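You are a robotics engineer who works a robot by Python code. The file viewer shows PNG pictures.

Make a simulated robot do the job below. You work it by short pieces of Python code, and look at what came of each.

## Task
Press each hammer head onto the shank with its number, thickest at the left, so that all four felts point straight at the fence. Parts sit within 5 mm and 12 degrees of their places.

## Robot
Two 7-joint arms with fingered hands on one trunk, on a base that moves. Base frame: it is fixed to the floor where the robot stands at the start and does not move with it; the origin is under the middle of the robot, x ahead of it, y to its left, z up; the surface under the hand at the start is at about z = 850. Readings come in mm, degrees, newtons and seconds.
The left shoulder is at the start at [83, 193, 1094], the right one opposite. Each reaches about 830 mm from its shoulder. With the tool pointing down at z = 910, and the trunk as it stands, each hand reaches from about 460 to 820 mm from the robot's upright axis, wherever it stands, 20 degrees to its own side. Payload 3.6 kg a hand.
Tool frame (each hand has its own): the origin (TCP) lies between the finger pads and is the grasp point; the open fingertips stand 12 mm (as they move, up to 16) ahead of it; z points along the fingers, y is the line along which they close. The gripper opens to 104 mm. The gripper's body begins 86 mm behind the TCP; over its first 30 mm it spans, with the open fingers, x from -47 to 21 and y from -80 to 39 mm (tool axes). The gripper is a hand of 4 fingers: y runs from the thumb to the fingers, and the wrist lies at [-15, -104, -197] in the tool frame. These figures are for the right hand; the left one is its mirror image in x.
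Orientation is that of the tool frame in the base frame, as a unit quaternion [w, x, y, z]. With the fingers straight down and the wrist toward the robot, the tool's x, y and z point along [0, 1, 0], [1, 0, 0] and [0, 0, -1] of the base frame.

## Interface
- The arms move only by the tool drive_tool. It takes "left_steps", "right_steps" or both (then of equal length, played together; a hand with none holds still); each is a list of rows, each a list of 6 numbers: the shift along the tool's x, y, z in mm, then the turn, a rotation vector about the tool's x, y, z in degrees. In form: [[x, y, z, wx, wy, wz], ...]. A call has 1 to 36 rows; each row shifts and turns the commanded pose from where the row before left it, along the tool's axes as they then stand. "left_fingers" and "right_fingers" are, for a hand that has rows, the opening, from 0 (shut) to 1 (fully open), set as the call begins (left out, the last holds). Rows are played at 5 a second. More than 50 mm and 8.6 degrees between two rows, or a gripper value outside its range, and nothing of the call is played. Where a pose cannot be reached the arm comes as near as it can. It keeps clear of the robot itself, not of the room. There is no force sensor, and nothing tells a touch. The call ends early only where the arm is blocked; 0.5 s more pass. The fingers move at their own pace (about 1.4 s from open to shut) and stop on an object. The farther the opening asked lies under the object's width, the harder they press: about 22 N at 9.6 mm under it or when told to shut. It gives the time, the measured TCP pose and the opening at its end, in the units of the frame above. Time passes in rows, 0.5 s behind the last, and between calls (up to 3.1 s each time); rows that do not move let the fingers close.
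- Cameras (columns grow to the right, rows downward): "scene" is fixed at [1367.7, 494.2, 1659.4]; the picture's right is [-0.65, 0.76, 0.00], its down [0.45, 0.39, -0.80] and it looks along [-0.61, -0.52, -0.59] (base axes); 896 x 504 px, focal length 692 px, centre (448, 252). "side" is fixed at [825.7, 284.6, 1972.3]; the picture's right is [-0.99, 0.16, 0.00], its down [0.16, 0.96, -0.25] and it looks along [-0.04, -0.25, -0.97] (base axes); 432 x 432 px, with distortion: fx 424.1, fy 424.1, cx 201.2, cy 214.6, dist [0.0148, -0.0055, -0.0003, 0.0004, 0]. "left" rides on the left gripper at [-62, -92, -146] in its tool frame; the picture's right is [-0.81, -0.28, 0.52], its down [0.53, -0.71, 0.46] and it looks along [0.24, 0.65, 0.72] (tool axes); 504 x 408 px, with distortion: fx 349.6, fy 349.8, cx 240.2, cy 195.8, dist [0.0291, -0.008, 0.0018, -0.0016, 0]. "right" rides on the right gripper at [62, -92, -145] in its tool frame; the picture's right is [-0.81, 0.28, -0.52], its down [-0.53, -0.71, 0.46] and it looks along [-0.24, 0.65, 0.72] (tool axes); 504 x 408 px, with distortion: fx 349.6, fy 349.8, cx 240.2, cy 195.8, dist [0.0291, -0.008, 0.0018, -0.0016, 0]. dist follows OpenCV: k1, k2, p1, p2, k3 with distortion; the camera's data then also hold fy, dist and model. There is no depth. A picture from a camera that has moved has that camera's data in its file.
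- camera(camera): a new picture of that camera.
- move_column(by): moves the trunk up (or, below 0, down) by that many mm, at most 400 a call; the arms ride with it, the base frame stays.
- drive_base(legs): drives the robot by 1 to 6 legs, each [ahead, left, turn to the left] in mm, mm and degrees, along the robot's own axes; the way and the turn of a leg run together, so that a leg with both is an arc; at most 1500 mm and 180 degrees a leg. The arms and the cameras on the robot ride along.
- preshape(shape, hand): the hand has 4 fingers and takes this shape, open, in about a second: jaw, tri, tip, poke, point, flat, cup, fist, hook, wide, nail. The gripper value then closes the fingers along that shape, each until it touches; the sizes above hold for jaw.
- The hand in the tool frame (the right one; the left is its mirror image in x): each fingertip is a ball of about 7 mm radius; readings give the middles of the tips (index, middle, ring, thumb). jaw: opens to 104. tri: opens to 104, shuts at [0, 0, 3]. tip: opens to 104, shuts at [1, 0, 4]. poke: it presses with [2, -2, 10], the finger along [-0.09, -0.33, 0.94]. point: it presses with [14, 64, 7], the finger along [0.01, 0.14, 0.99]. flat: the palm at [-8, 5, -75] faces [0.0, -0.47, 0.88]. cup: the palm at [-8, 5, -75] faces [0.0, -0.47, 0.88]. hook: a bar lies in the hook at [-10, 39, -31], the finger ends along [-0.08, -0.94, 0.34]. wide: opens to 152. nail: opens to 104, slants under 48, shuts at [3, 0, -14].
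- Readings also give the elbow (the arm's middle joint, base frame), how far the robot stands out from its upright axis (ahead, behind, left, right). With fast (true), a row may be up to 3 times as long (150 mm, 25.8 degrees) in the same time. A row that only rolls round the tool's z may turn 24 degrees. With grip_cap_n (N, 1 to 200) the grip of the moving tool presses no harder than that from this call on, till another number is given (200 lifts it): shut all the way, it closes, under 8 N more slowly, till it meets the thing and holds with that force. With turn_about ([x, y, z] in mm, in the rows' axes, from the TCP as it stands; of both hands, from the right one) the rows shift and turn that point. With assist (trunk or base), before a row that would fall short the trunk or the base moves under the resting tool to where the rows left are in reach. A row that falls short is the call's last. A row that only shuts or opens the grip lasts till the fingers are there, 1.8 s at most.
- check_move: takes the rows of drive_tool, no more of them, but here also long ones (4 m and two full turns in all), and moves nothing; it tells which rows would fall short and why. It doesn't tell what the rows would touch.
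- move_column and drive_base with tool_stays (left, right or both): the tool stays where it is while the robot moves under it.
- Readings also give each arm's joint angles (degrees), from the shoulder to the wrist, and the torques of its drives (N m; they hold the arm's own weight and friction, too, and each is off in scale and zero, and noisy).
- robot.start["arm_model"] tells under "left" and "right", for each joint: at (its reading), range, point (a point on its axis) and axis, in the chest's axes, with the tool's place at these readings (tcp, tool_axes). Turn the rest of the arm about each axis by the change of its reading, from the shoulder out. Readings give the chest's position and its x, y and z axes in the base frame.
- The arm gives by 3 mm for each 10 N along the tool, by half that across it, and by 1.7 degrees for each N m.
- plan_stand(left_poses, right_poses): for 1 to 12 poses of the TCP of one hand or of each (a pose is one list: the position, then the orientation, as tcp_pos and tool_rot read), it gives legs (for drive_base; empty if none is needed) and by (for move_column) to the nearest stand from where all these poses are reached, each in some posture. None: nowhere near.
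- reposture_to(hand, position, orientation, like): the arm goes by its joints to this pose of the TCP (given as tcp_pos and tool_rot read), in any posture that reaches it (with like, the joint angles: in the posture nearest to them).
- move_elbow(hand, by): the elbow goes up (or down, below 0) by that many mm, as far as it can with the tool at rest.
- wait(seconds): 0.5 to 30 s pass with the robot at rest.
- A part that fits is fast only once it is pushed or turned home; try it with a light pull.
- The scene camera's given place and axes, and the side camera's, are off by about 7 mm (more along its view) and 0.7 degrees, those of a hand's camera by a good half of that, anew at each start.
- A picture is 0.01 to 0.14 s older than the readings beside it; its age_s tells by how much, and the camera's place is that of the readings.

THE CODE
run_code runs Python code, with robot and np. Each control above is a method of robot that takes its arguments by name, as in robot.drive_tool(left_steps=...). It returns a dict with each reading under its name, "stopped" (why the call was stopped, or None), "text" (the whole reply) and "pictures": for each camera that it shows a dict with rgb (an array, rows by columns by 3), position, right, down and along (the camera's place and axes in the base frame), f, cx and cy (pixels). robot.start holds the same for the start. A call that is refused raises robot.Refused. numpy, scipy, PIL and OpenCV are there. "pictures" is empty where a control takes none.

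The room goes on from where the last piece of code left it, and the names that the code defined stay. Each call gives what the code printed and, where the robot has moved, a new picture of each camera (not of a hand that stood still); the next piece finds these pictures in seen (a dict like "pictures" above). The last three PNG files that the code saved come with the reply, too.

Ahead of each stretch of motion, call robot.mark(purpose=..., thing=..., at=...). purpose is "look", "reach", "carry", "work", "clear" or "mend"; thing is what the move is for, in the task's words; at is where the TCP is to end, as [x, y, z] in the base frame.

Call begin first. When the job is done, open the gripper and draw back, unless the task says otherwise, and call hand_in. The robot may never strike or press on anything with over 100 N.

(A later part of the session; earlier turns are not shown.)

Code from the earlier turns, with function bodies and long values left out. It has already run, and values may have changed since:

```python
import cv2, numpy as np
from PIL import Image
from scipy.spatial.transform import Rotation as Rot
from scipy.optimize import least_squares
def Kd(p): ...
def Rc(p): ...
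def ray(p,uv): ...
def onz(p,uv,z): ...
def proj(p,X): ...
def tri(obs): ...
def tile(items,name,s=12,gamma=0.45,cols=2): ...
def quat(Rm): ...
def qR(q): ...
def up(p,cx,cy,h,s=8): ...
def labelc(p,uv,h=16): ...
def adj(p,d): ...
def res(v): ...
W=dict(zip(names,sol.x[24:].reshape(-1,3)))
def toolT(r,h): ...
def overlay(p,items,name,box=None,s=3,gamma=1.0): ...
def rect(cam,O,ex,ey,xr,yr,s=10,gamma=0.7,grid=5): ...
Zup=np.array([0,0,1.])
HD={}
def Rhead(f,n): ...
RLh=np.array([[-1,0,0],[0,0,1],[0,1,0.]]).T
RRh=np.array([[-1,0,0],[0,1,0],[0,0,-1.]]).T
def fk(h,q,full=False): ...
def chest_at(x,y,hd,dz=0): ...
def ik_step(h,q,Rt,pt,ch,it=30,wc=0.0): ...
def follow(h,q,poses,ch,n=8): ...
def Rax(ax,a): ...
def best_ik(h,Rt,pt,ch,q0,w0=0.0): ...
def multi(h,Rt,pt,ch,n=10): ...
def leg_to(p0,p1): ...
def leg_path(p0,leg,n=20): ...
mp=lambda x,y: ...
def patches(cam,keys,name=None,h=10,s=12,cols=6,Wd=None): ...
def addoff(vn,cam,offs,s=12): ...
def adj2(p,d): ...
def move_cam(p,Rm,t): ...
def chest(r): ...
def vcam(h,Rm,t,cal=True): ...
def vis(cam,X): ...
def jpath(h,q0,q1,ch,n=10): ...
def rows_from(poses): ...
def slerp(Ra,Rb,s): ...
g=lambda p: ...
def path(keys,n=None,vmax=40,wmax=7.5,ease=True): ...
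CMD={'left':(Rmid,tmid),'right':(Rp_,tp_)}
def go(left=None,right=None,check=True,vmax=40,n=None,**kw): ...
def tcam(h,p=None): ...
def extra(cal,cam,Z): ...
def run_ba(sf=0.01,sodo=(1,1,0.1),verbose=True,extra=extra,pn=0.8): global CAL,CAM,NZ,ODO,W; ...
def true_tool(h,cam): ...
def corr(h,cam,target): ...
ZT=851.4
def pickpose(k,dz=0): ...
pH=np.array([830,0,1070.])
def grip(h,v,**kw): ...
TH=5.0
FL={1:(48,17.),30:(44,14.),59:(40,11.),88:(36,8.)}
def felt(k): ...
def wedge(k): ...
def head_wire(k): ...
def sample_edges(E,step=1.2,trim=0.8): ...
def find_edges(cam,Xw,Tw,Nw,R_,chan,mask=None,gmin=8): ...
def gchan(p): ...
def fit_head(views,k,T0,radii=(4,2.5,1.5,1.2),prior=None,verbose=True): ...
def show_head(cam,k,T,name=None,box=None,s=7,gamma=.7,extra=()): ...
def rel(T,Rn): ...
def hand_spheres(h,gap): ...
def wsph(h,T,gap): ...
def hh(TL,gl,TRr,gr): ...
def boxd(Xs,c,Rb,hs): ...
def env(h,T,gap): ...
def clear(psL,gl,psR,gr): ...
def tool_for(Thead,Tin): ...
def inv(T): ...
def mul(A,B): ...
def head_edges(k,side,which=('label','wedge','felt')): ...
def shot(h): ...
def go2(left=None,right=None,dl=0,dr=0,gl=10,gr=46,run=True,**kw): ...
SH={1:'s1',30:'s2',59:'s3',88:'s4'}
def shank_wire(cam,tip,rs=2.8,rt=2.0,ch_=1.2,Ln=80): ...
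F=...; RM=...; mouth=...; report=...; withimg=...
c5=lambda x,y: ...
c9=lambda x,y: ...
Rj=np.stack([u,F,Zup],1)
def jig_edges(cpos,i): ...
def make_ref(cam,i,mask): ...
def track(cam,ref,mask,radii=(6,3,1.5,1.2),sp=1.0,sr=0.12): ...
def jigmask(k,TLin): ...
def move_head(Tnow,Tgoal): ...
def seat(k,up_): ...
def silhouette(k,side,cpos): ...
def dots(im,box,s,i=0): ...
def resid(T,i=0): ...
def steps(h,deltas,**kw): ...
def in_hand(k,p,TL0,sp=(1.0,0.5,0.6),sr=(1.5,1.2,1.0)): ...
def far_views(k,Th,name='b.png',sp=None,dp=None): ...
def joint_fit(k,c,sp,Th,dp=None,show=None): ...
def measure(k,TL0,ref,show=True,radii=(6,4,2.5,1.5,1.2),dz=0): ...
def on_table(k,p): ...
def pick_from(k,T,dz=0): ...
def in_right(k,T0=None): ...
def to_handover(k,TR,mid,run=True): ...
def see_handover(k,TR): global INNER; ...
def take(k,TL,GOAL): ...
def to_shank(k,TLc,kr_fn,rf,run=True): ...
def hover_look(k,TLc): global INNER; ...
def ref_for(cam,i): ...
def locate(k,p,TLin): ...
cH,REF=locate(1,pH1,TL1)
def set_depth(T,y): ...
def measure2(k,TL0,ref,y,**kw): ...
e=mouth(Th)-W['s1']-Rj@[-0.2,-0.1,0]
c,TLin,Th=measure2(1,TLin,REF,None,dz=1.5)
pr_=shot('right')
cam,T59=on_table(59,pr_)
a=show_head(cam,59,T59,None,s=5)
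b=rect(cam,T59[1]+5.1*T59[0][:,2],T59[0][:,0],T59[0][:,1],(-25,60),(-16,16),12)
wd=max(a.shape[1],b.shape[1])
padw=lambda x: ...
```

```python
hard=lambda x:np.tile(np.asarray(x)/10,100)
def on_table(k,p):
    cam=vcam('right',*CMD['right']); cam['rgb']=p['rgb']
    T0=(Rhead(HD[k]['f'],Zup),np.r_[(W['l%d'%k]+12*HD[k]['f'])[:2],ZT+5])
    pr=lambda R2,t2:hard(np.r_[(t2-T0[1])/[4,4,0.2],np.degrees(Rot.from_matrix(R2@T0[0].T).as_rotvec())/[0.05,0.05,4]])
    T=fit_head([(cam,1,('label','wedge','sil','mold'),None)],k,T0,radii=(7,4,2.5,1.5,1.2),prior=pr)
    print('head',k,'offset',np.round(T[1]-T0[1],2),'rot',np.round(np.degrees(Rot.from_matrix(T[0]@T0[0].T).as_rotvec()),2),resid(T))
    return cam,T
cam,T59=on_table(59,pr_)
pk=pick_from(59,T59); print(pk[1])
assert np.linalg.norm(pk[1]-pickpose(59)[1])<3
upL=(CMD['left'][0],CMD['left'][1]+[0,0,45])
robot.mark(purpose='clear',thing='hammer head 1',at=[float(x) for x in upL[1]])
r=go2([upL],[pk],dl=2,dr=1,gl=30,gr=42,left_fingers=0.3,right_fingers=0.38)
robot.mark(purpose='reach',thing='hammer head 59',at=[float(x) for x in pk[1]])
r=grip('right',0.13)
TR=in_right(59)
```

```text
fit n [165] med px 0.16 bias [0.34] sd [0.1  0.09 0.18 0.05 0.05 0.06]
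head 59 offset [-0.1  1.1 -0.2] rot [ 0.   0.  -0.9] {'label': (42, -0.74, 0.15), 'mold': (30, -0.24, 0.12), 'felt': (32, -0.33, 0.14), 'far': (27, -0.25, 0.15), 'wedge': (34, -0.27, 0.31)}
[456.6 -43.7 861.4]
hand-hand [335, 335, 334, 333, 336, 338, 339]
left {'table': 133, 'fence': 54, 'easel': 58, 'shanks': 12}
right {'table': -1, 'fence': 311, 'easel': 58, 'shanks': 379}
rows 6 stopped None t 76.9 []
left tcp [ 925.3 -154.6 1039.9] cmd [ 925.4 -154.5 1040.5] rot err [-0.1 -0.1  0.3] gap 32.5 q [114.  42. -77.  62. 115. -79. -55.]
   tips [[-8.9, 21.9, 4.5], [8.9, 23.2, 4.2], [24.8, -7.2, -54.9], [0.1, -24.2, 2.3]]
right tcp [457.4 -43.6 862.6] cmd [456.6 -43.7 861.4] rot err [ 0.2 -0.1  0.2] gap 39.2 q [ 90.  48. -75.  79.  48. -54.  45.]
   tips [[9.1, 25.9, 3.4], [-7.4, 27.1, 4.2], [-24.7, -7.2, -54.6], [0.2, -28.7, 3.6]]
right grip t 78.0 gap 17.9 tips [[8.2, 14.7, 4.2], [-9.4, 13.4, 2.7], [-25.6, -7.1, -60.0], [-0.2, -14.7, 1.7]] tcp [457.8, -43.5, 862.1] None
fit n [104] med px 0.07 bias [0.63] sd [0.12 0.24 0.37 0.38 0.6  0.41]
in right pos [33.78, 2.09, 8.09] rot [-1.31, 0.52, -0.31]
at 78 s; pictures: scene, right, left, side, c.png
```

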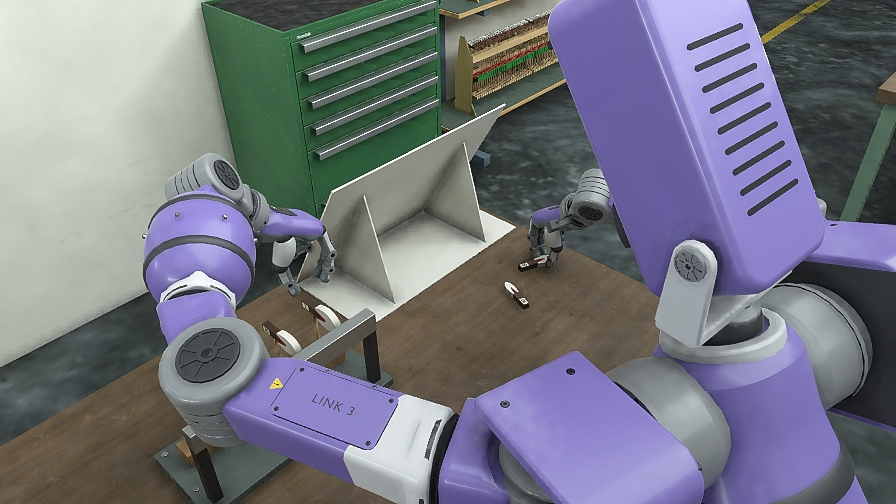

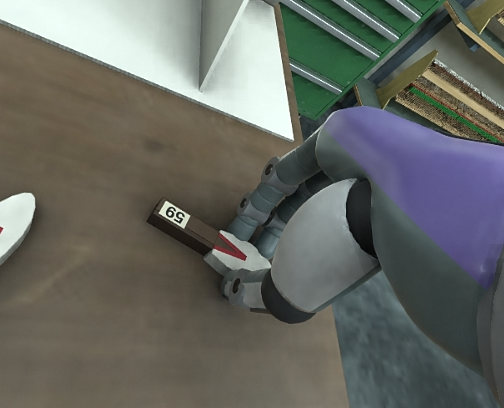

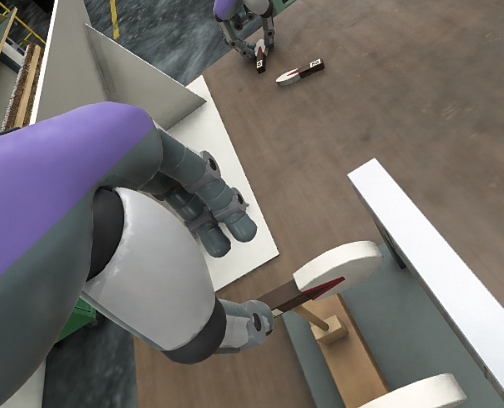

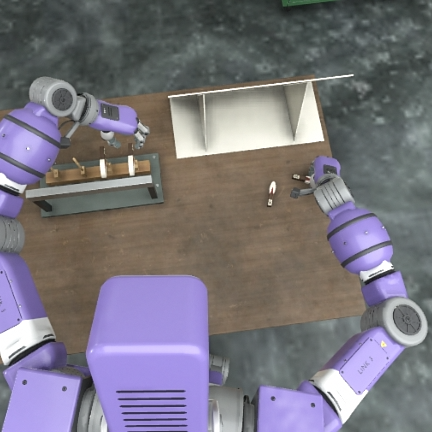

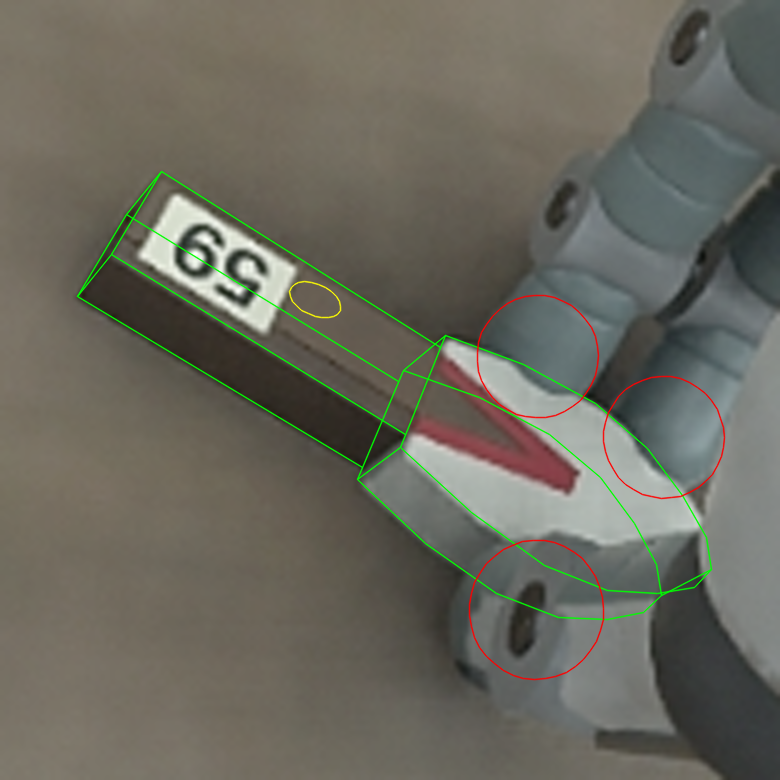

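```python
V20=dict(seen); CMD20=dict(CMD)
robot.mark(purpose='carry',thing='hammer head 59',at=[float(x) for x in tool_for((RM,pH),TR)[1]])
r=to_handover(59,TR,lambda Ra,Rb:[(slerp(Ra,Rb,0.5),np.array([610,10,1005.]))])
if r: TR,TL=see_handover(59,TR)
```

```text
hand-hand [339, 335, 334, 331, 325, 319, 312, 306, 302, 290, 269, 240, 201, 158, 110, 63, 31, 19]
left {'table': 178, 'fence': 64, 'easel': 46, 'shanks': 42}
right {'table': -1, 'fence': 110, 'easel': 63, 'shanks': 203}
rows 17 stopped None t 82.1 []
left tcp [ 828.7  -11.7 1109.4] cmd [ 829.6  -11.  1110. ] rot err [ 0.1 -0.2 -0. ] gap 32.5 q [124.  44. -80.  99. 109. -69. -17.]
   tips [[-8.9, 21.9, 4.5], [9.1, 23.1, 2.4], [24.8, -7.2, -54.9], [0.1, -24.2, 2.3]]
right tcp [ 823.4   34.5 1071.6] cmd [ 823.    34.  1072.1] rot err [-0.1 -0.3  0.1] gap 18.1 q [ 92.  36. -58.  99. 112. -75. 129.]
   tips [[8.9, 15.3, 5.2], [-9.5, 15.0, 4.3], [-25.5, -5.3, -66.0], [-0.2, -15.7, 2.4]]
fit n [117] med px 0.11 bias [0.49] sd [0.1  0.24 0.35 0.37 0.49 0.34]
in right pos [33.66, 1.44, 8.79] rot [-2.51, 0.41, 0.36]
pred in left pos [-11.14, -0.72, 39.37] rot [-1.2, -0.11, 0.67]
fit n [193] med px 0.12 bias [0.07] sd [0.07 0.33 0.15 0.17 0.2  0.43]
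fit in left pos [-9.87, -0.72, 33.37] rot [0.75, -0.25, 4.14] {'inner': (29, 0.2, 0.28), 'label': (30, -0.05, 0.14), 'mold': (40, -0.14, 0.09), 'felt': (33, -0.06, 0.28), 'far': (21, 0.08, 0.27), 'base': (8, -0.08, 0.12), 'wedge': (32, -0.27, 0.2)}
at 82 s; pictures: scene, right, left, side, c.png, a.png
```

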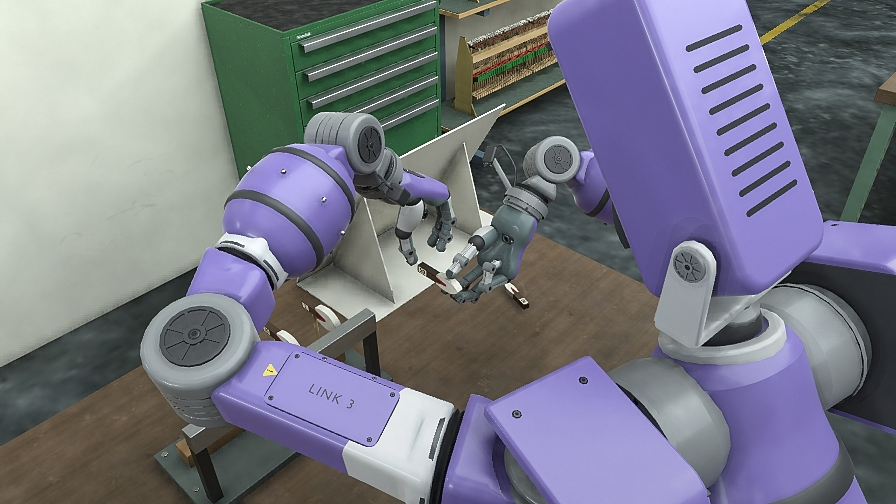

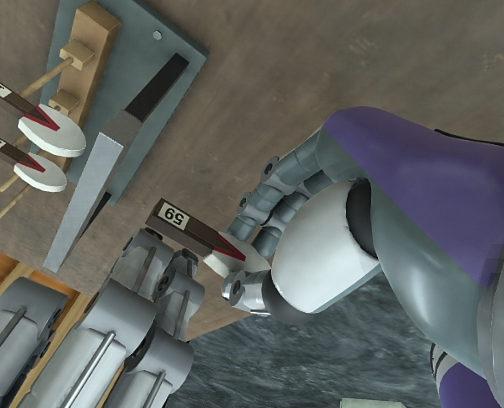

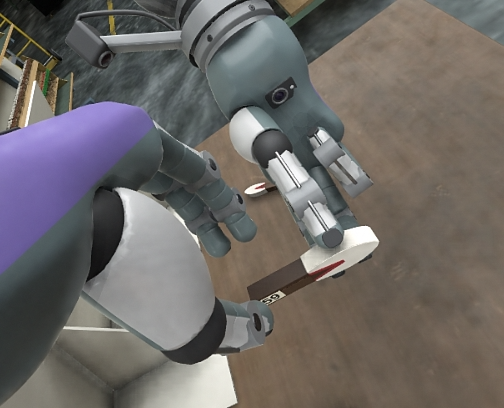

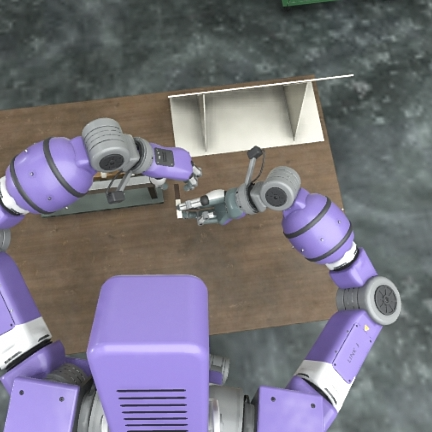

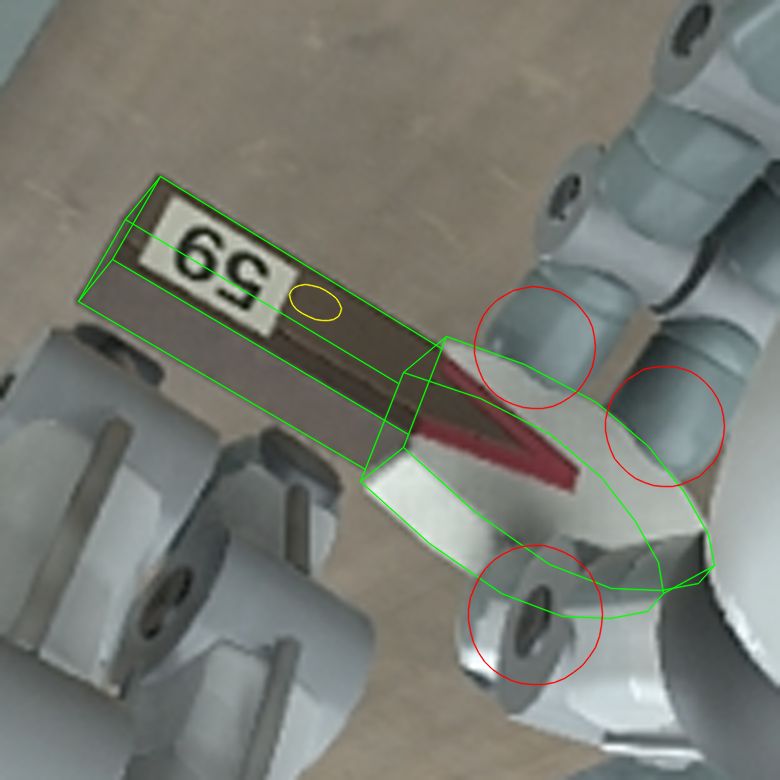

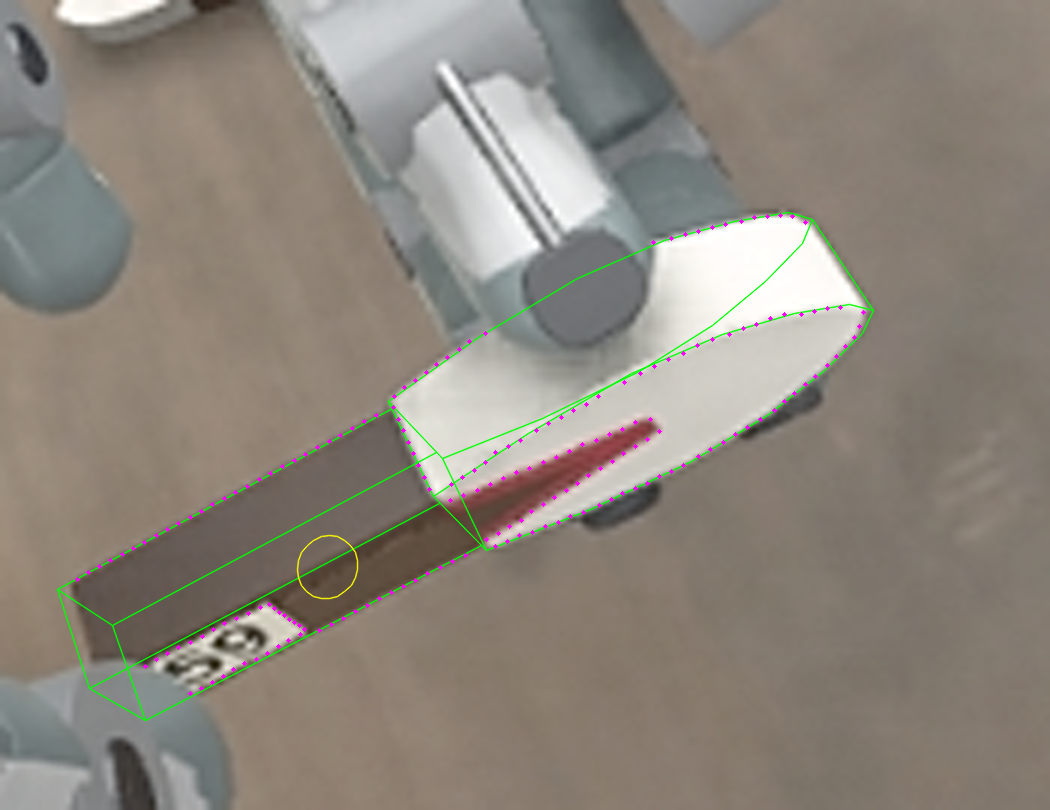

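```python
r,TLc=take(59,TL,np.array([-1.0,-0.9,3.6]))
```

```text
move [-8.9 -0.  30.3] hand-hand 7.371528216934603
rows 4 stopped None t 83.1 []
left tcp [ 829.8   -2.2 1078.7] cmd [ 829.9   -2.1 1079.7] rot err [ 0.2 -0.2 -0. ] gap 32.5 q [120.  45. -80. 103. 106. -66. -16.]
   tips [[-8.9, 21.9, 4.5], [9.1, 23.1, 2.4], [24.8, -7.2, -54.9], [0.1, -24.2, 2.3]]
fit n [181] med px 0.12 bias [0.1] sd [0.08 0.24 0.13 0.16 0.18 0.34]
before closing pos [-1.95, -0.58, 4.37] rot [1.34, -0.32, 3.17]
left grip t 84.8 gap 6.0 tips [[-8.5, 9.4, 3.7], [8.7, 9.4, 3.4], [24.7, -6.5, -56.6], [0.5, -10.7, 3.7]] tcp [829.6, -2.2, 1079.0] None
fit n [135] med px 0.17 bias [0.03] sd [0.08 0.42 0.22 0.17 0.25 0.48]
closed pos [-1.81, -2.03, 4.63] rot [1.9, -2.7, 3.16]
at 85 s; pictures: scene, left, side, a.png
```

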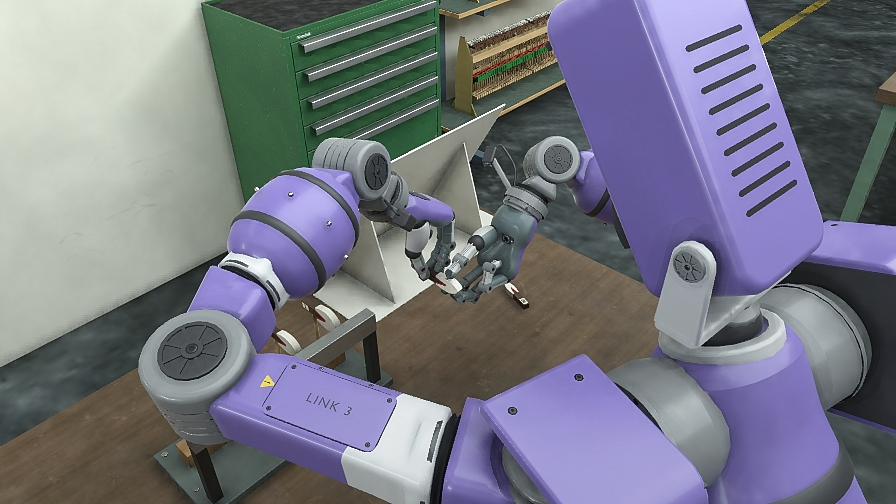

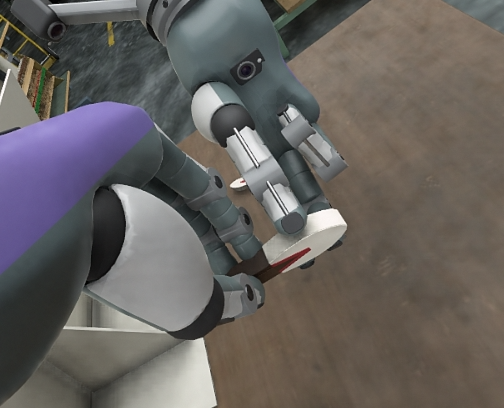

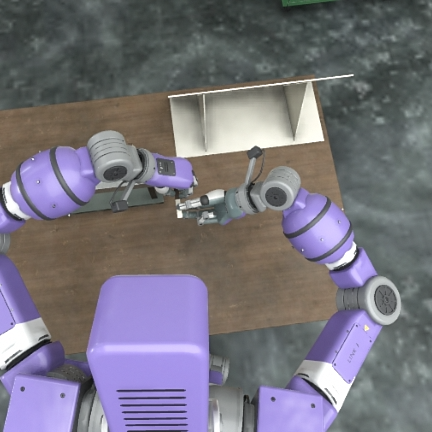

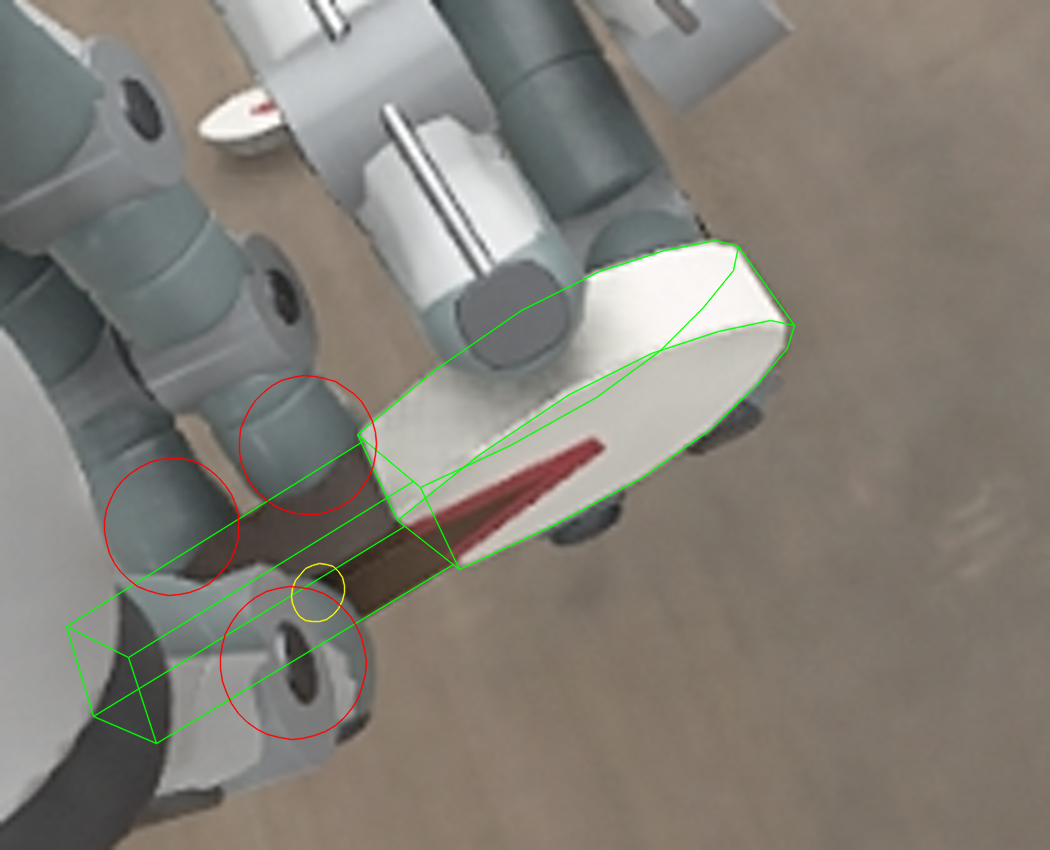

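```python
pp=pickpose(88,50)
dpsi=(np.degrees(np.arctan2(HD[88]['f'][1],HD[88]['f'][0]))-np.degrees(np.arctan2(F[1],F[0])))%360
def o88(s,sr=None): return Rax(Zup,dpsi*s)@Rax(F,90*(s if sr is None else sr))@RM@RRh
TLc=set_depth(TLc,-1.3); TLc=(TLc[0]@Rax([0,0,1],-1.0)@Rax([0,1,0],1.0),TLc[1])
kr_fn=lambda b:[(o88(0.3,0.4),np.array([690,40,1040.])),(o88(0.68,0.8),np.array([600,-5,980.])),pp]
print(dpsi)
r=to_shank(59,TLc,kr_fn,0.36)
if r: pH3,TL3_=hover_look(59,TLc)
```

```text
161.22132392604
hand-hand [8, 8, 8, 15, 25, 57, 111, 161, 205, 245, 281, 313, 323, 327, 326, 323, 322, 325, 330, 338, 349, 361, 374, 388, 394, 396, 398, 401, 403, 405, 408, 411, 414, 416, 417]
left {'table': 161, 'fence': 59, 'easel': 99, 'shanks': 23}
right {'table': 50, 'fence': 105, 'easel': 68, 'shanks': 199}
rows 34 stopped None t 93.0 []
left tcp [1064.3 -161.8 1024.9] cmd [1063.6 -161.3 1024.4] rot err [-0.2  0.   0.4] gap 4.8 q [113.  53. -78.  58. 117. -87. -69.]
   tips [[-9.0, 7.0, 3.2], [10.0, 11.0, 4.4], [25.3, -4.3, -65.1], [5.6, -9.7, 1.6]]
right tcp [570.7 -44.3 911.7] cmd [569.8 -44.6 911.7] rot err [-0.2 -0.3 -0. ] gap 37.0 q [ 97.  31. -66.  50. 106. -79. -75.]
   tips [[8.7, 24.9, 4.5], [-8.8, 26.4, 4.3], [-25.1, -7.3, -54.9], [-0.3, -25.5, 2.4]]
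fit n [22] med px 0.35 bias [0.02] sd [0.3  0.79 0.3  0.55 0.46 1.04]
in left pos [1.58, 0.81, 5.88] rot [12.59, 1.68, 2.61] {'inner': (1, 1.68, 0.0), 'mold': (1, 0.73, 0.0), 'felt': (4, -0.08, 0.35), 'far': (2, -0.02, 0.03), 'base': (2, -0.23, 0.41), 'wedge': (12, -0.02, 0.45)}
at 93 s; pictures: scene, right, left, side, a.png
```

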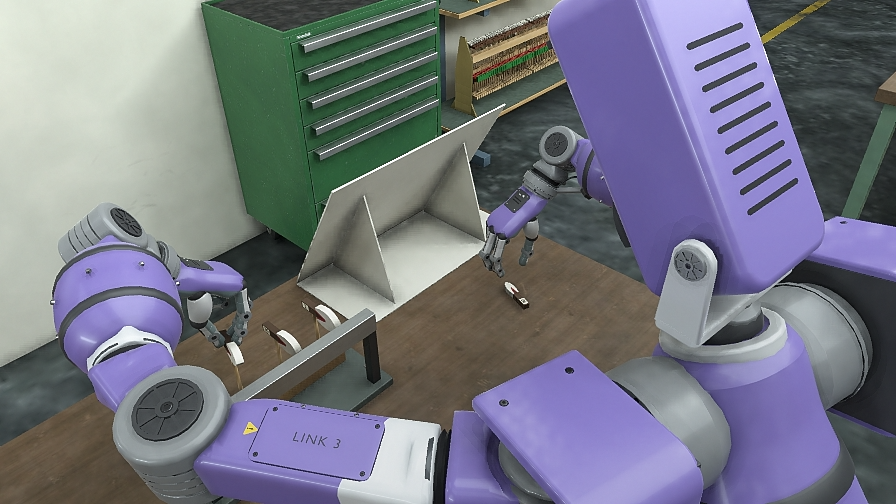

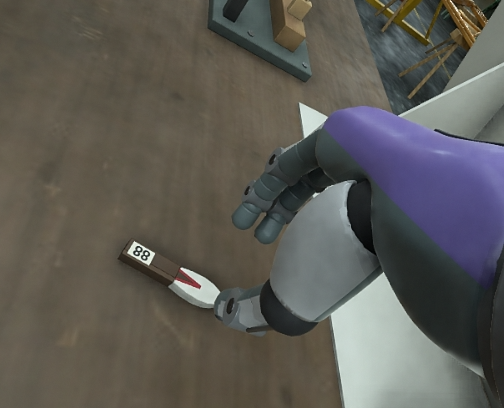

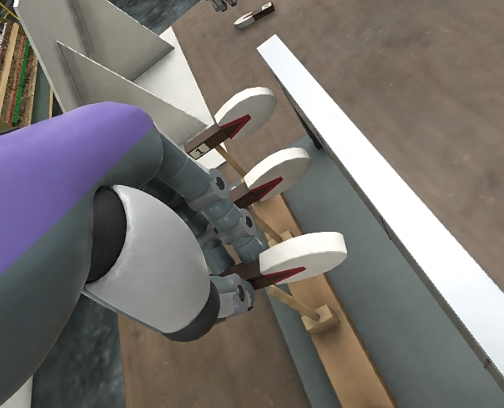

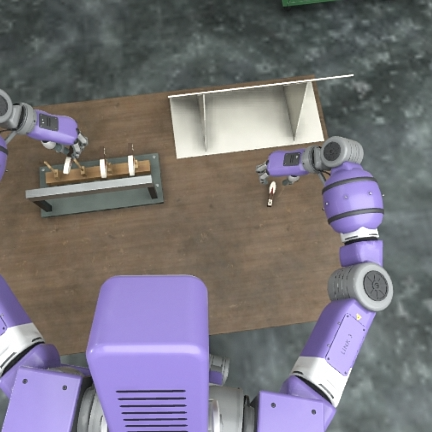

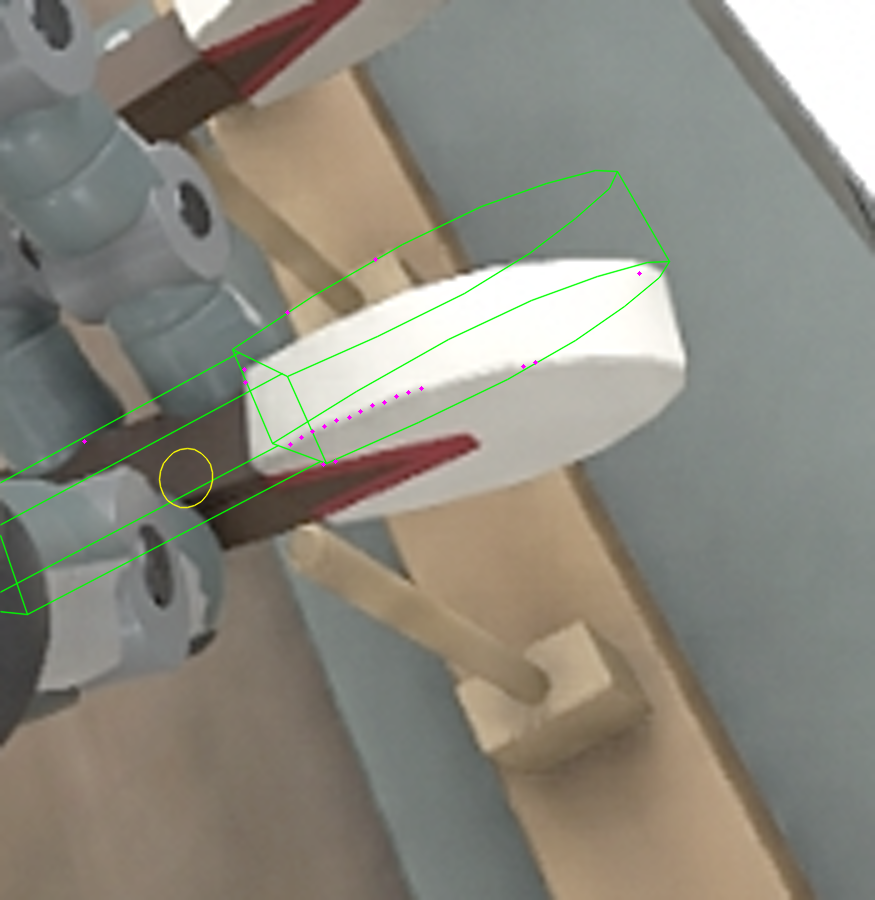

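```python
mk2=np.ones((408,504),np.uint8); cv2.fillPoly(mk2,[np.array([(0,0),(222,150),(222,275),(240,273),(253,283),(257,300),(240,330),(0,408)])],0)
pN=shot('left'); ims=[]
for p in (pH3,pN):
    cL=tcam('left',p); T0=(RLh.T@Rax([0,1,0],12),np.array([-1.0,-1.5,4.6]))
    pr=lambda R2,t2:np.r_[(t2-T0[1])/[2,1.0,1.0],np.degrees(Rot.from_matrix(T0[0].T@R2).as_rotvec())/[3,5,3]]
    T=fit_head([(cL,-1,('wedge','sil','mold','base'),mk2)],59,T0,radii=(6,4,2.5,1.5,1.2),prior=pr); print('in left',rel(T,RLh.T),resid(T))
    box=(205,215,355,325); ims.append(dots(show_head(cL,59,T,None,box,6,extra=[('ball',cL,x,7,(255,0,0)) for x in r['left_fingertips']]),box,6))
Image.fromarray(np.vstack(ims)).save('c.png'); TLin=T
cH,REF=locate(59,pN,TLin); Th=mul(true_tool('left',cH),TLin)
with np.printoptions(precision=2): report(Th,W['s3'])
far_views(59,Th)
```

```text
fit n [152] med px 0.15 bias [0.2] sd [0.17 0.3  0.17 0.17 0.38 0.68]
in left pos [1.51, -0.91, 7.27] rot [-5.84, 14.31, -4.37] {'inner': (30, -0.13, 0.32), 'mold': (14, -0.18, 0.21), 'felt': (33, -0.21, 0.14), 'far': (33, -0.16, 0.16), 'base': (8, -0.41, 0.08), 'wedge': (34, -0.23, 0.33)}
fit n [152] med px 0.15 bias [0.2] sd [0.17 0.3  0.17 0.17 0.38 0.68]
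in left pos [1.55, -0.9, 7.26] rot [-5.86, 14.24, -4.22] {'inner': (30, -0.14, 0.33), 'mold': (14, -0.2, 0.22), 'felt': (33, -0.21, 0.14), 'far': (33, -0.15, 0.15), 'base': (8, -0.41, 0.07), 'wedge': (34, -0.23, 0.33)}
track [ 0.64 -0.66 -0.2  -0.03 -0.16  0.14] sd [0.46 0.33 0.07 0.06 0.09 0.02] {'fi': (84, 0.0), 'fo': (78, 0.02), 'fe': (12, 0.01), 'r-': (31, 0.01), 'p-': (29, -0.11), 'b0': (6, 0.14), 'b1': (13, 0.02), 'b2': (6, 0.06), 'b3': (8, 0.05), 'k1': (10, 0.0), 'k-1': (30, -0.04)}
tool-cmd [-1.1  0.7  1. ] tip px [270.8 288.8]
 mouth-tip (u,F,z) [-0.06 -2.42 19.6 ] rot f,h,n [-7.55 15.66 -6.55]
at 93 s; pictures: c.png, a.png, b.png
```

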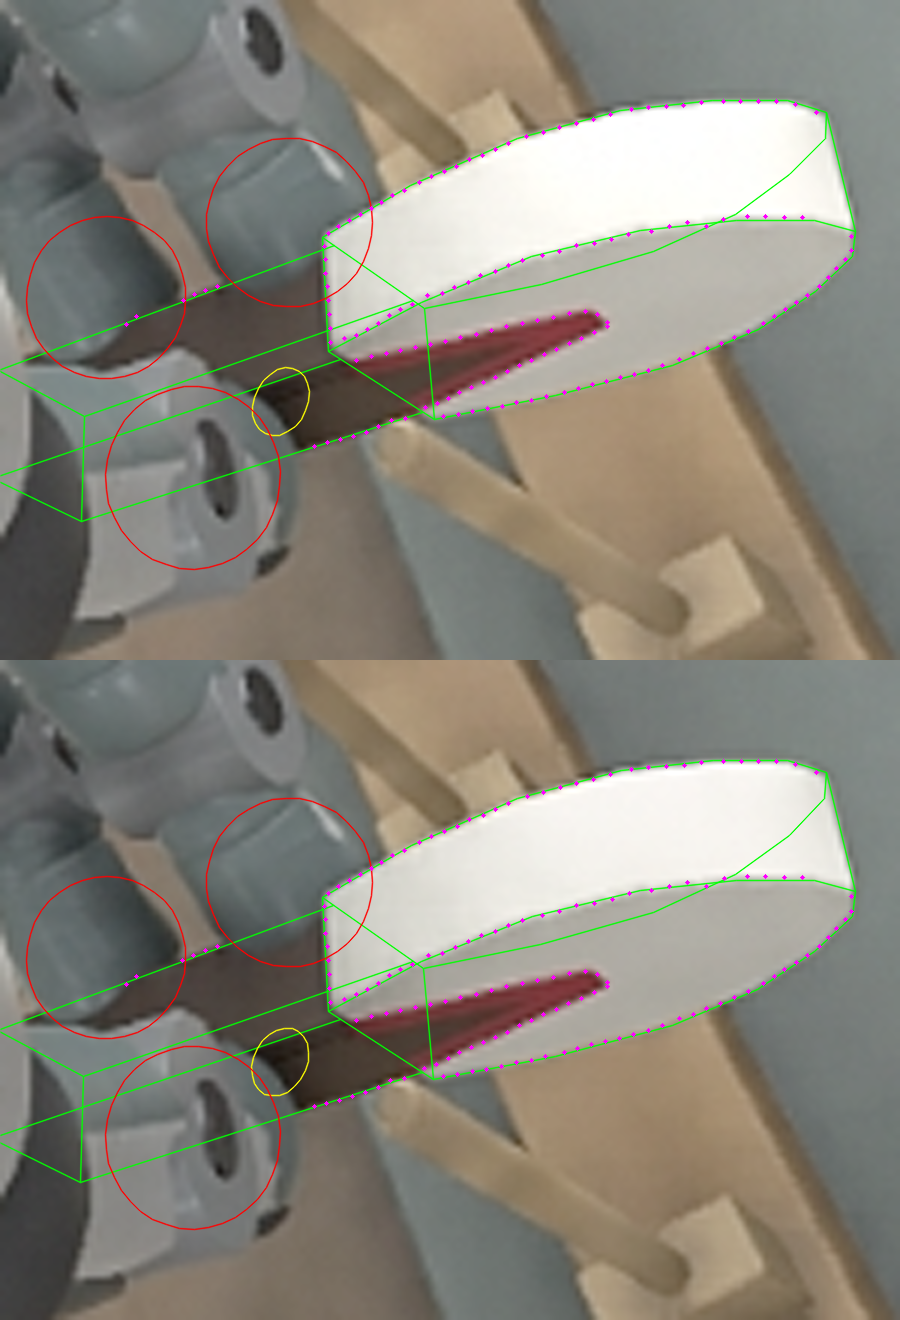

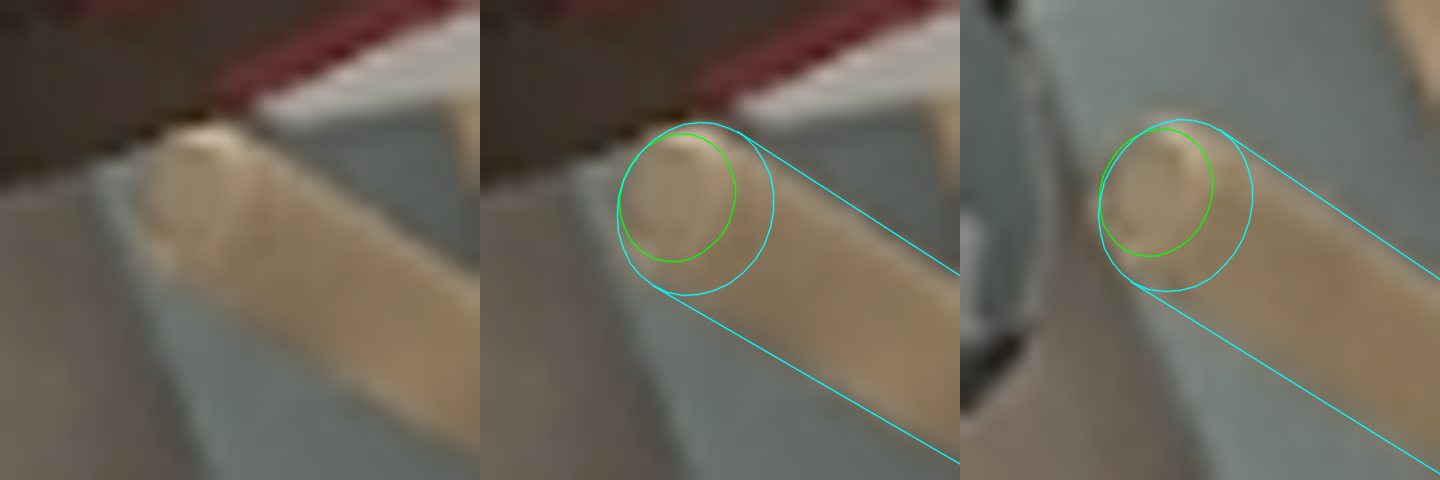

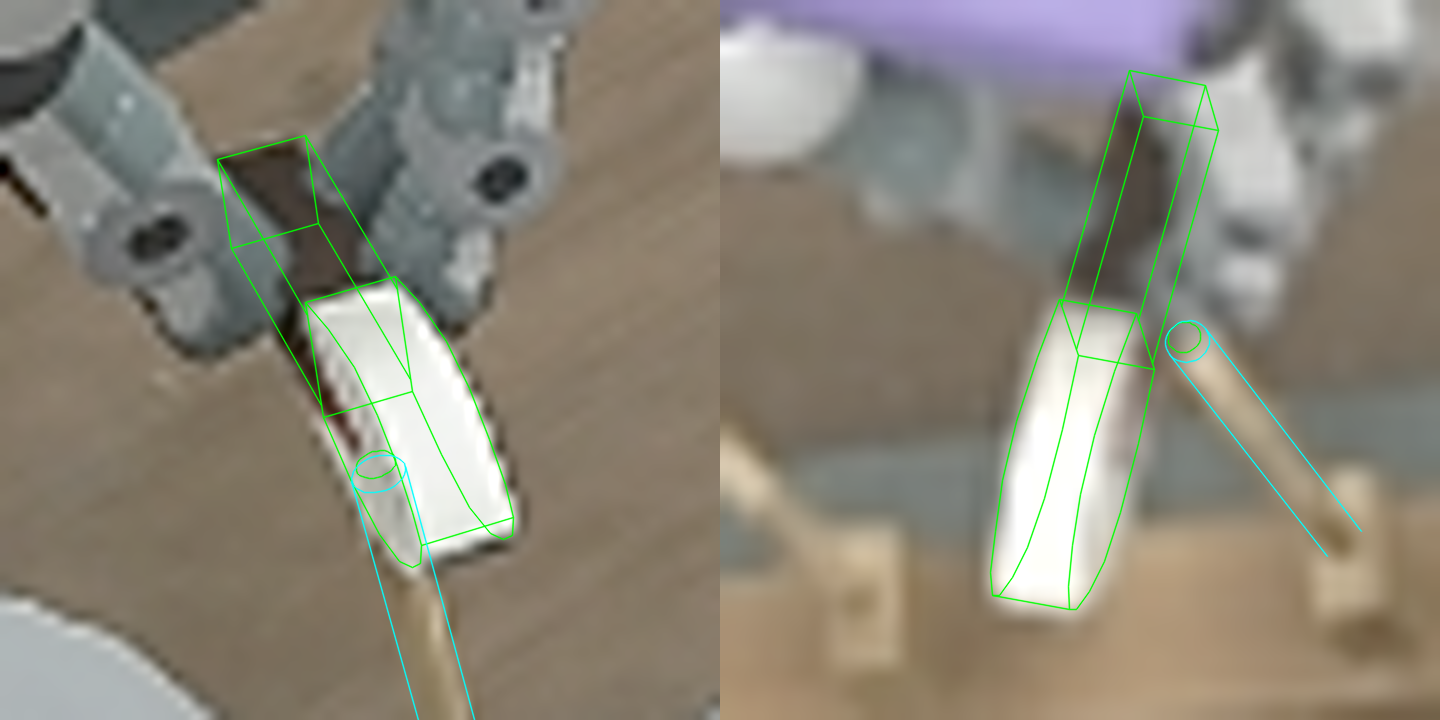

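```python
def shifted(c,p,d): q=withimg(c,p); q['cx']=c['cx']+d[0]; q['cy']=c['cy']+d[1]; return q
def far_shift(c,p,k,T):
    d=np.zeros(2)
    for R_ in (1.5,1.0,1.0):
        q=shifted(c,p,d); E=head_edges(k,-1,['base'])+silhouette(k,-1,T[0].T@(q['position']-T[1]))
        X,T_,N,tg=sample_edges(E); Xw=X@T[0].T+T[1]; e,nrm,ok,gs=find_edges(q,Xw,T_@T[0].T,N@T[0].T,R_,gchan(q))
        rr=((proj(q,Xw)-e)*nrm).sum(1)[ok]; s=least_squares(lambda v:np.r_[(rr+nrm[ok]@v[:2]+v[2])/.2,v[2]/.3],np.zeros(3),loss='cauchy',f_scale=1.5); d=d+s.x[:2]
    return d,s.x[2],ok.sum()
sp,dp=shot('scene'),shot('side'); INNER=True
# seated heads seen by the left camera now
for k in (30,1):
    T0=seat(k,-8.7); pr=lambda R2,t2:hard(np.r_[(t2-T0[1])/[.2,.2,.6],np.degrees(Rot.from_matrix(T0[0].T@R2).as_rotvec())/[.5,5,.7]])
    m3=jigmask(59,TLin); Ts=fit_head([(cH,-1,('wedge','sil','base'),m3)],k,T0,radii=(4,2.5,1.5,1.2),prior=pr)
    with np.printoptions(precision=2): report(Ts,W[SH[k]],'seated %d'%k)
    if k==30: T30=Ts
dS=far_shift(CAM['S'],sp,30,T30); INNER=False; dD=far_shift(CAM['D'],dp,30,T30); print(dS,dD); INNER=True
def joint3(k,c,Th,mask,sp=None,dp=None,name='b.png'):
    cS=shifted(CAM['S'],sp or shot('scene'),dS[0]); cD=shifted(CAM['D'],dp or shot('side'),dD[0])
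    T=fit_head([(c,-1,('wedge','sil','mold','base'),mask),(cS,-1,('sil','base','tip'),None),(cD,-1,('sil','base','tip'),None)],k,Th,radii=(1.8,1.2,1.0))
    print([resid(T,i) for i in range(3)]); ims=[]
    for i,(cc,hw) in enumerate(((cS,30),(cD,20))):
        uv=proj(cc,T[1]+20*T[0][:,0]).astype(int); box=(uv[0]-hw,uv[1]-hw,uv[0]+hw,uv[1]+hw)
        ims.append(dots(overlay(cc,[('line',cc,w@T[0].T+T[1],(0,255,0)) for w in head_wire(k)],None,box,360//hw,.7),box,360//hw,i+1))
    Image.fromarray(np.hstack(ims)).save(name); return T
_he2=head_edges
def head_edges(k,side,which=('label','wedge','felt')):
    E=_he2(k,side,which)
    if 'tip' in which: x=14+FL[k][0]; E.append((np.array([x,0,-TH]),np.array([x,0,TH]),np.array([-1.,0,0]),'tip'))
    return E
Tj=joint3(59,cH,Th,mk2,sp,dp)
with np.printoptions(precision=2): report(Tj,W['s3'],'joint'); print(rel(mul(inv(true_tool('left',cH)),Tj),RLh.T))
```

```text
fit n [130] med px 0.13 bias [0.08] sd [0.09 0.24 0.18 0.21 0.35 0.41]
seated 30 mouth-tip (u,F,z) [ 0.1  -0.05 -8.37] rot f,h,n [-0.81  0.73  0.1 ]
fit n [131] med px 0.11 bias [0.09] sd [0.08 0.2  0.19 0.37 0.38 0.34]
seated 1 mouth-tip (u,F,z) [ 0.07  0.13 -8.54] rot f,h,n [ 0.15  1.54 -0.6 ]
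(array([-0.1,  0.3]), np.float64(-0.07379672374090582), np.int64(104)) (array([ 2.6, -0.4]), np.float64(-0.30427590824614137), np.int64(40))
fit n [151, 105, 48] med px 0.16 bias [ 0.2  -0.11 -0.2 ] sd [0.08 0.24 0.13 0.12 0.19 0.35]
[{'inner': (30, -0.23, 0.29), 'mold': (15, -0.12, 0.34), 'felt': (33, -0.26, 0.22), 'far': (33, -0.09, 0.18), 'base': (8, -0.27, 0.04), 'wedge': (32, -0.19, 0.23)}, {'inner': (23, 0.12, 0.26), 'felt': (27, 0.32, 0.18), 'far': (39, -0.05, 0.32), 'tip': (8, 0.37, 0.08), 'base': (8, -0.14, 0.11)}, {'base': (7, -0.85, 0.85), 'felt': (27, 0.2, 0.29), 'far': (6, -0.59, 0.51), 'tip': (8, 0.69, 0.58)}]
joint mouth-tip (u,F,z) [ 0.17 -2.7  20.18] rot f,h,n [-7.44 14.98 -5.07]
pos [1.65, -1.18, 6.66] rot [-5.76, 13.55, -2.74]
at 93 s; pictures: b.png
```

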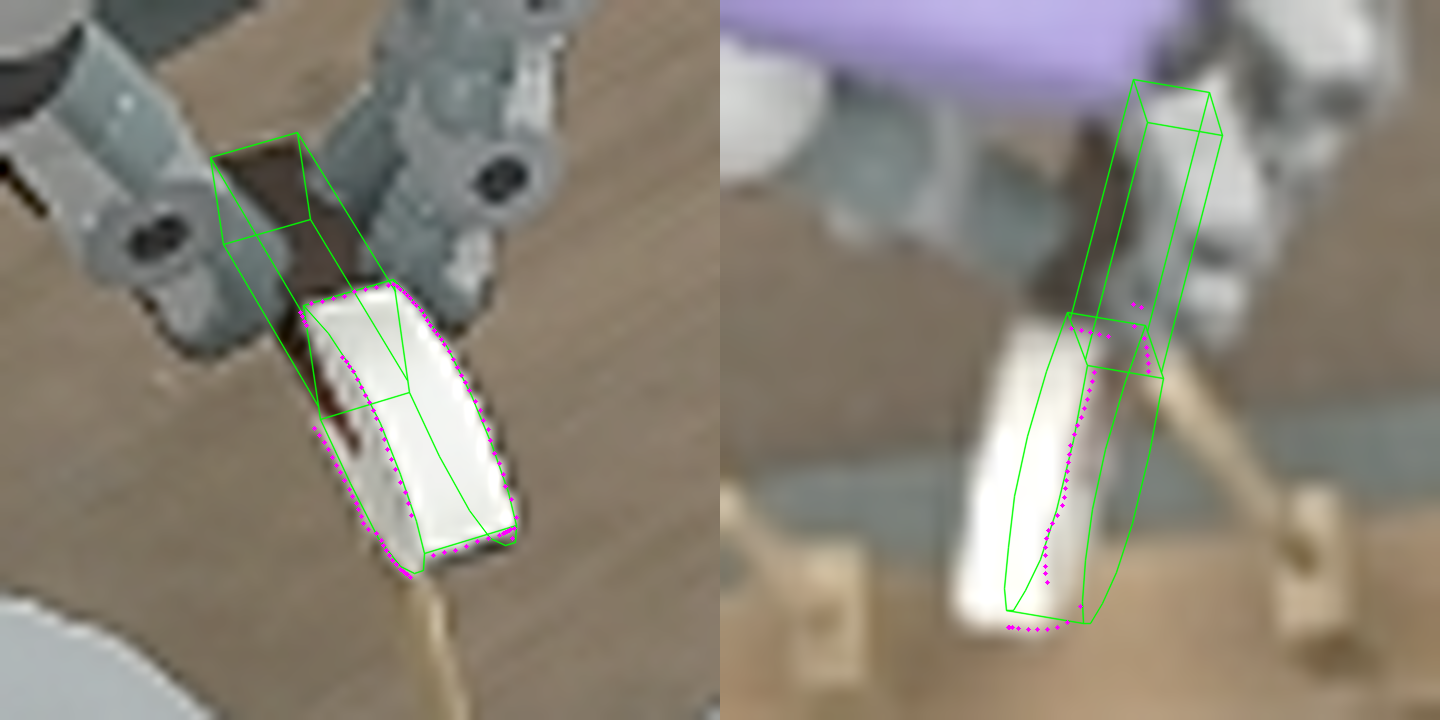

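```python
def far_shift(c,p,k,T,side):
    d=np.zeros(2)
    for R_ in (1.2,1.0,1.0):
        q=shifted(c,p,d); E=head_edges(k,side,['base','tip'])+[x for x in silhouette(k,side,T[0].T@(q['position']-T[1])) if side<0 or x[3]!='felt']
        X,T_,N,tg=sample_edges(E); Xw=X@T[0].T+T[1]; e,nrm,ok,gs=find_edges(q,Xw,T_@T[0].T,N@T[0].T,R_,gchan(q))
        rr=((proj(q,Xw)-e)*nrm).sum(1)[ok]; s=least_squares(lambda v:np.r_[(rr+nrm[ok]@v[:2]+v[2])/.2,v[2]/.1],np.zeros(3),loss='cauchy',f_scale=1.5); d=d+s.x[:2]
    return d,s.x[2],ok.sum()
dS=far_shift(CAM['S'],sp,30,T30,-1); dD=far_shift(CAM['D'],dp,30,T30,1); print(dS,dD)
def joint3(k,c,Th,mask,sp=None,dp=None,name='b.png',use_side=True):
    cS=shifted(CAM['S'],sp or shot('scene'),dS[0]); cD=shifted(CAM['D'],dp or shot('side'),dD[0])
    views=[(c,-1,('wedge','sil','mold','base'),mask),(cS,-1,('sil','base','tip'),None)]+([(cD,1,('sil','base','tip'),None)] if use_side else [])
    T=fit_head(views,k,Th,radii=(1.5,1.2,1.0)); ims=[]
    print([resid(T,i) for i in range(len(views))])
    for i,(cc,hw) in enumerate(((cS,30),(cD,20))):
        uv=proj(cc,T[1]+20*T[0][:,0]).astype(int); box=(uv[0]-hw,uv[1]-hw,uv[0]+hw,uv[1]+hw)
        im=overlay(cc,[('line',cc,w@T[0].T+T[1],(0,255,0)) for w in head_wire(k)],None,box,360//hw,.7); ims.append(dots(im,box,360//hw,i+1) if i+1<len(views) else im)
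    Image.fromarray(np.hstack(ims)).save(name); return T
with np.printoptions(precision=2):
    for us in (False,True):
        Tj=joint3(59,cH,Th,mk2,sp,dp,use_side=us); report(Tj,W['s3'],'joint'); print(rel(mul(inv(true_tool('left',cH)),Tj),RLh.T))
```

```text
(array([-0.2,  0.2]), np.float64(-0.05463097557387173), np.int64(111)) (array([ 0.3, -0.1]), np.float64(-0.32157185105814506), np.int64(84))
fit n [150, 105] med px 0.15 bias [ 0.19 -0.11] sd [0.08 0.27 0.15 0.12 0.21 0.39]
[{'inner': (30, -0.24, 0.29), 'mold': (14, -0.13, 0.15), 'felt': (33, -0.24, 0.2), 'far': (33, -0.08, 0.17), 'base': (8, -0.29, 0.04), 'wedge': (32, -0.2, 0.23)}, {'inner': (23, 0.1, 0.31), 'felt': (27, 0.31, 0.18), 'far': (39, -0.06, 0.32), 'tip': (8, 0.42, 0.07), 'base': (8, -0.2, 0.1)}]
joint mouth-tip (u,F,z) [ 0.12 -2.76 20.1 ] rot f,h,n [-7.46 14.94 -4.97]
pos [1.71, -1.13, 6.73] rot [-5.78, 13.5, -2.65]
fit n [150, 105, 99] med px 0.14 bias [ 0.2  -0.11 -0.16] sd [0.06 0.2  0.11 0.12 0.17 0.33]
[{'inner': (30, -0.21, 0.29), 'mold': (15, -0.11, 0.34), 'felt': (32, -0.29, 0.19), 'far': (33, -0.11, 0.19), 'base': (8, -0.25, 0.04), 'wedge': (32, -0.19, 0.23)}, {'inner': (23, 0.05, 0.3), 'felt': (27, 0.28, 0.18), 'far': (39, -0.02, 0.31), 'tip': (8, 0.48, 0.07), 'base': (8, -0.25, 0.1)}, {'inner': (31, 0.26, 0.17), 'felt': (19, -0.04, 0.25), 'far': (33, 0.23, 0.12), 'tip': (8, 0.3, 0.08), 'base': (8, -0.27, 0.02)}]
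joint mouth-tip (u,F,z) [ 0.21 -2.67 20.26] rot f,h,n [-7.47 14.97 -5.03]
pos [1.61, -1.22, 6.58] rot [-5.79, 13.53, -2.71]
at 93 s; pictures: b.png
```

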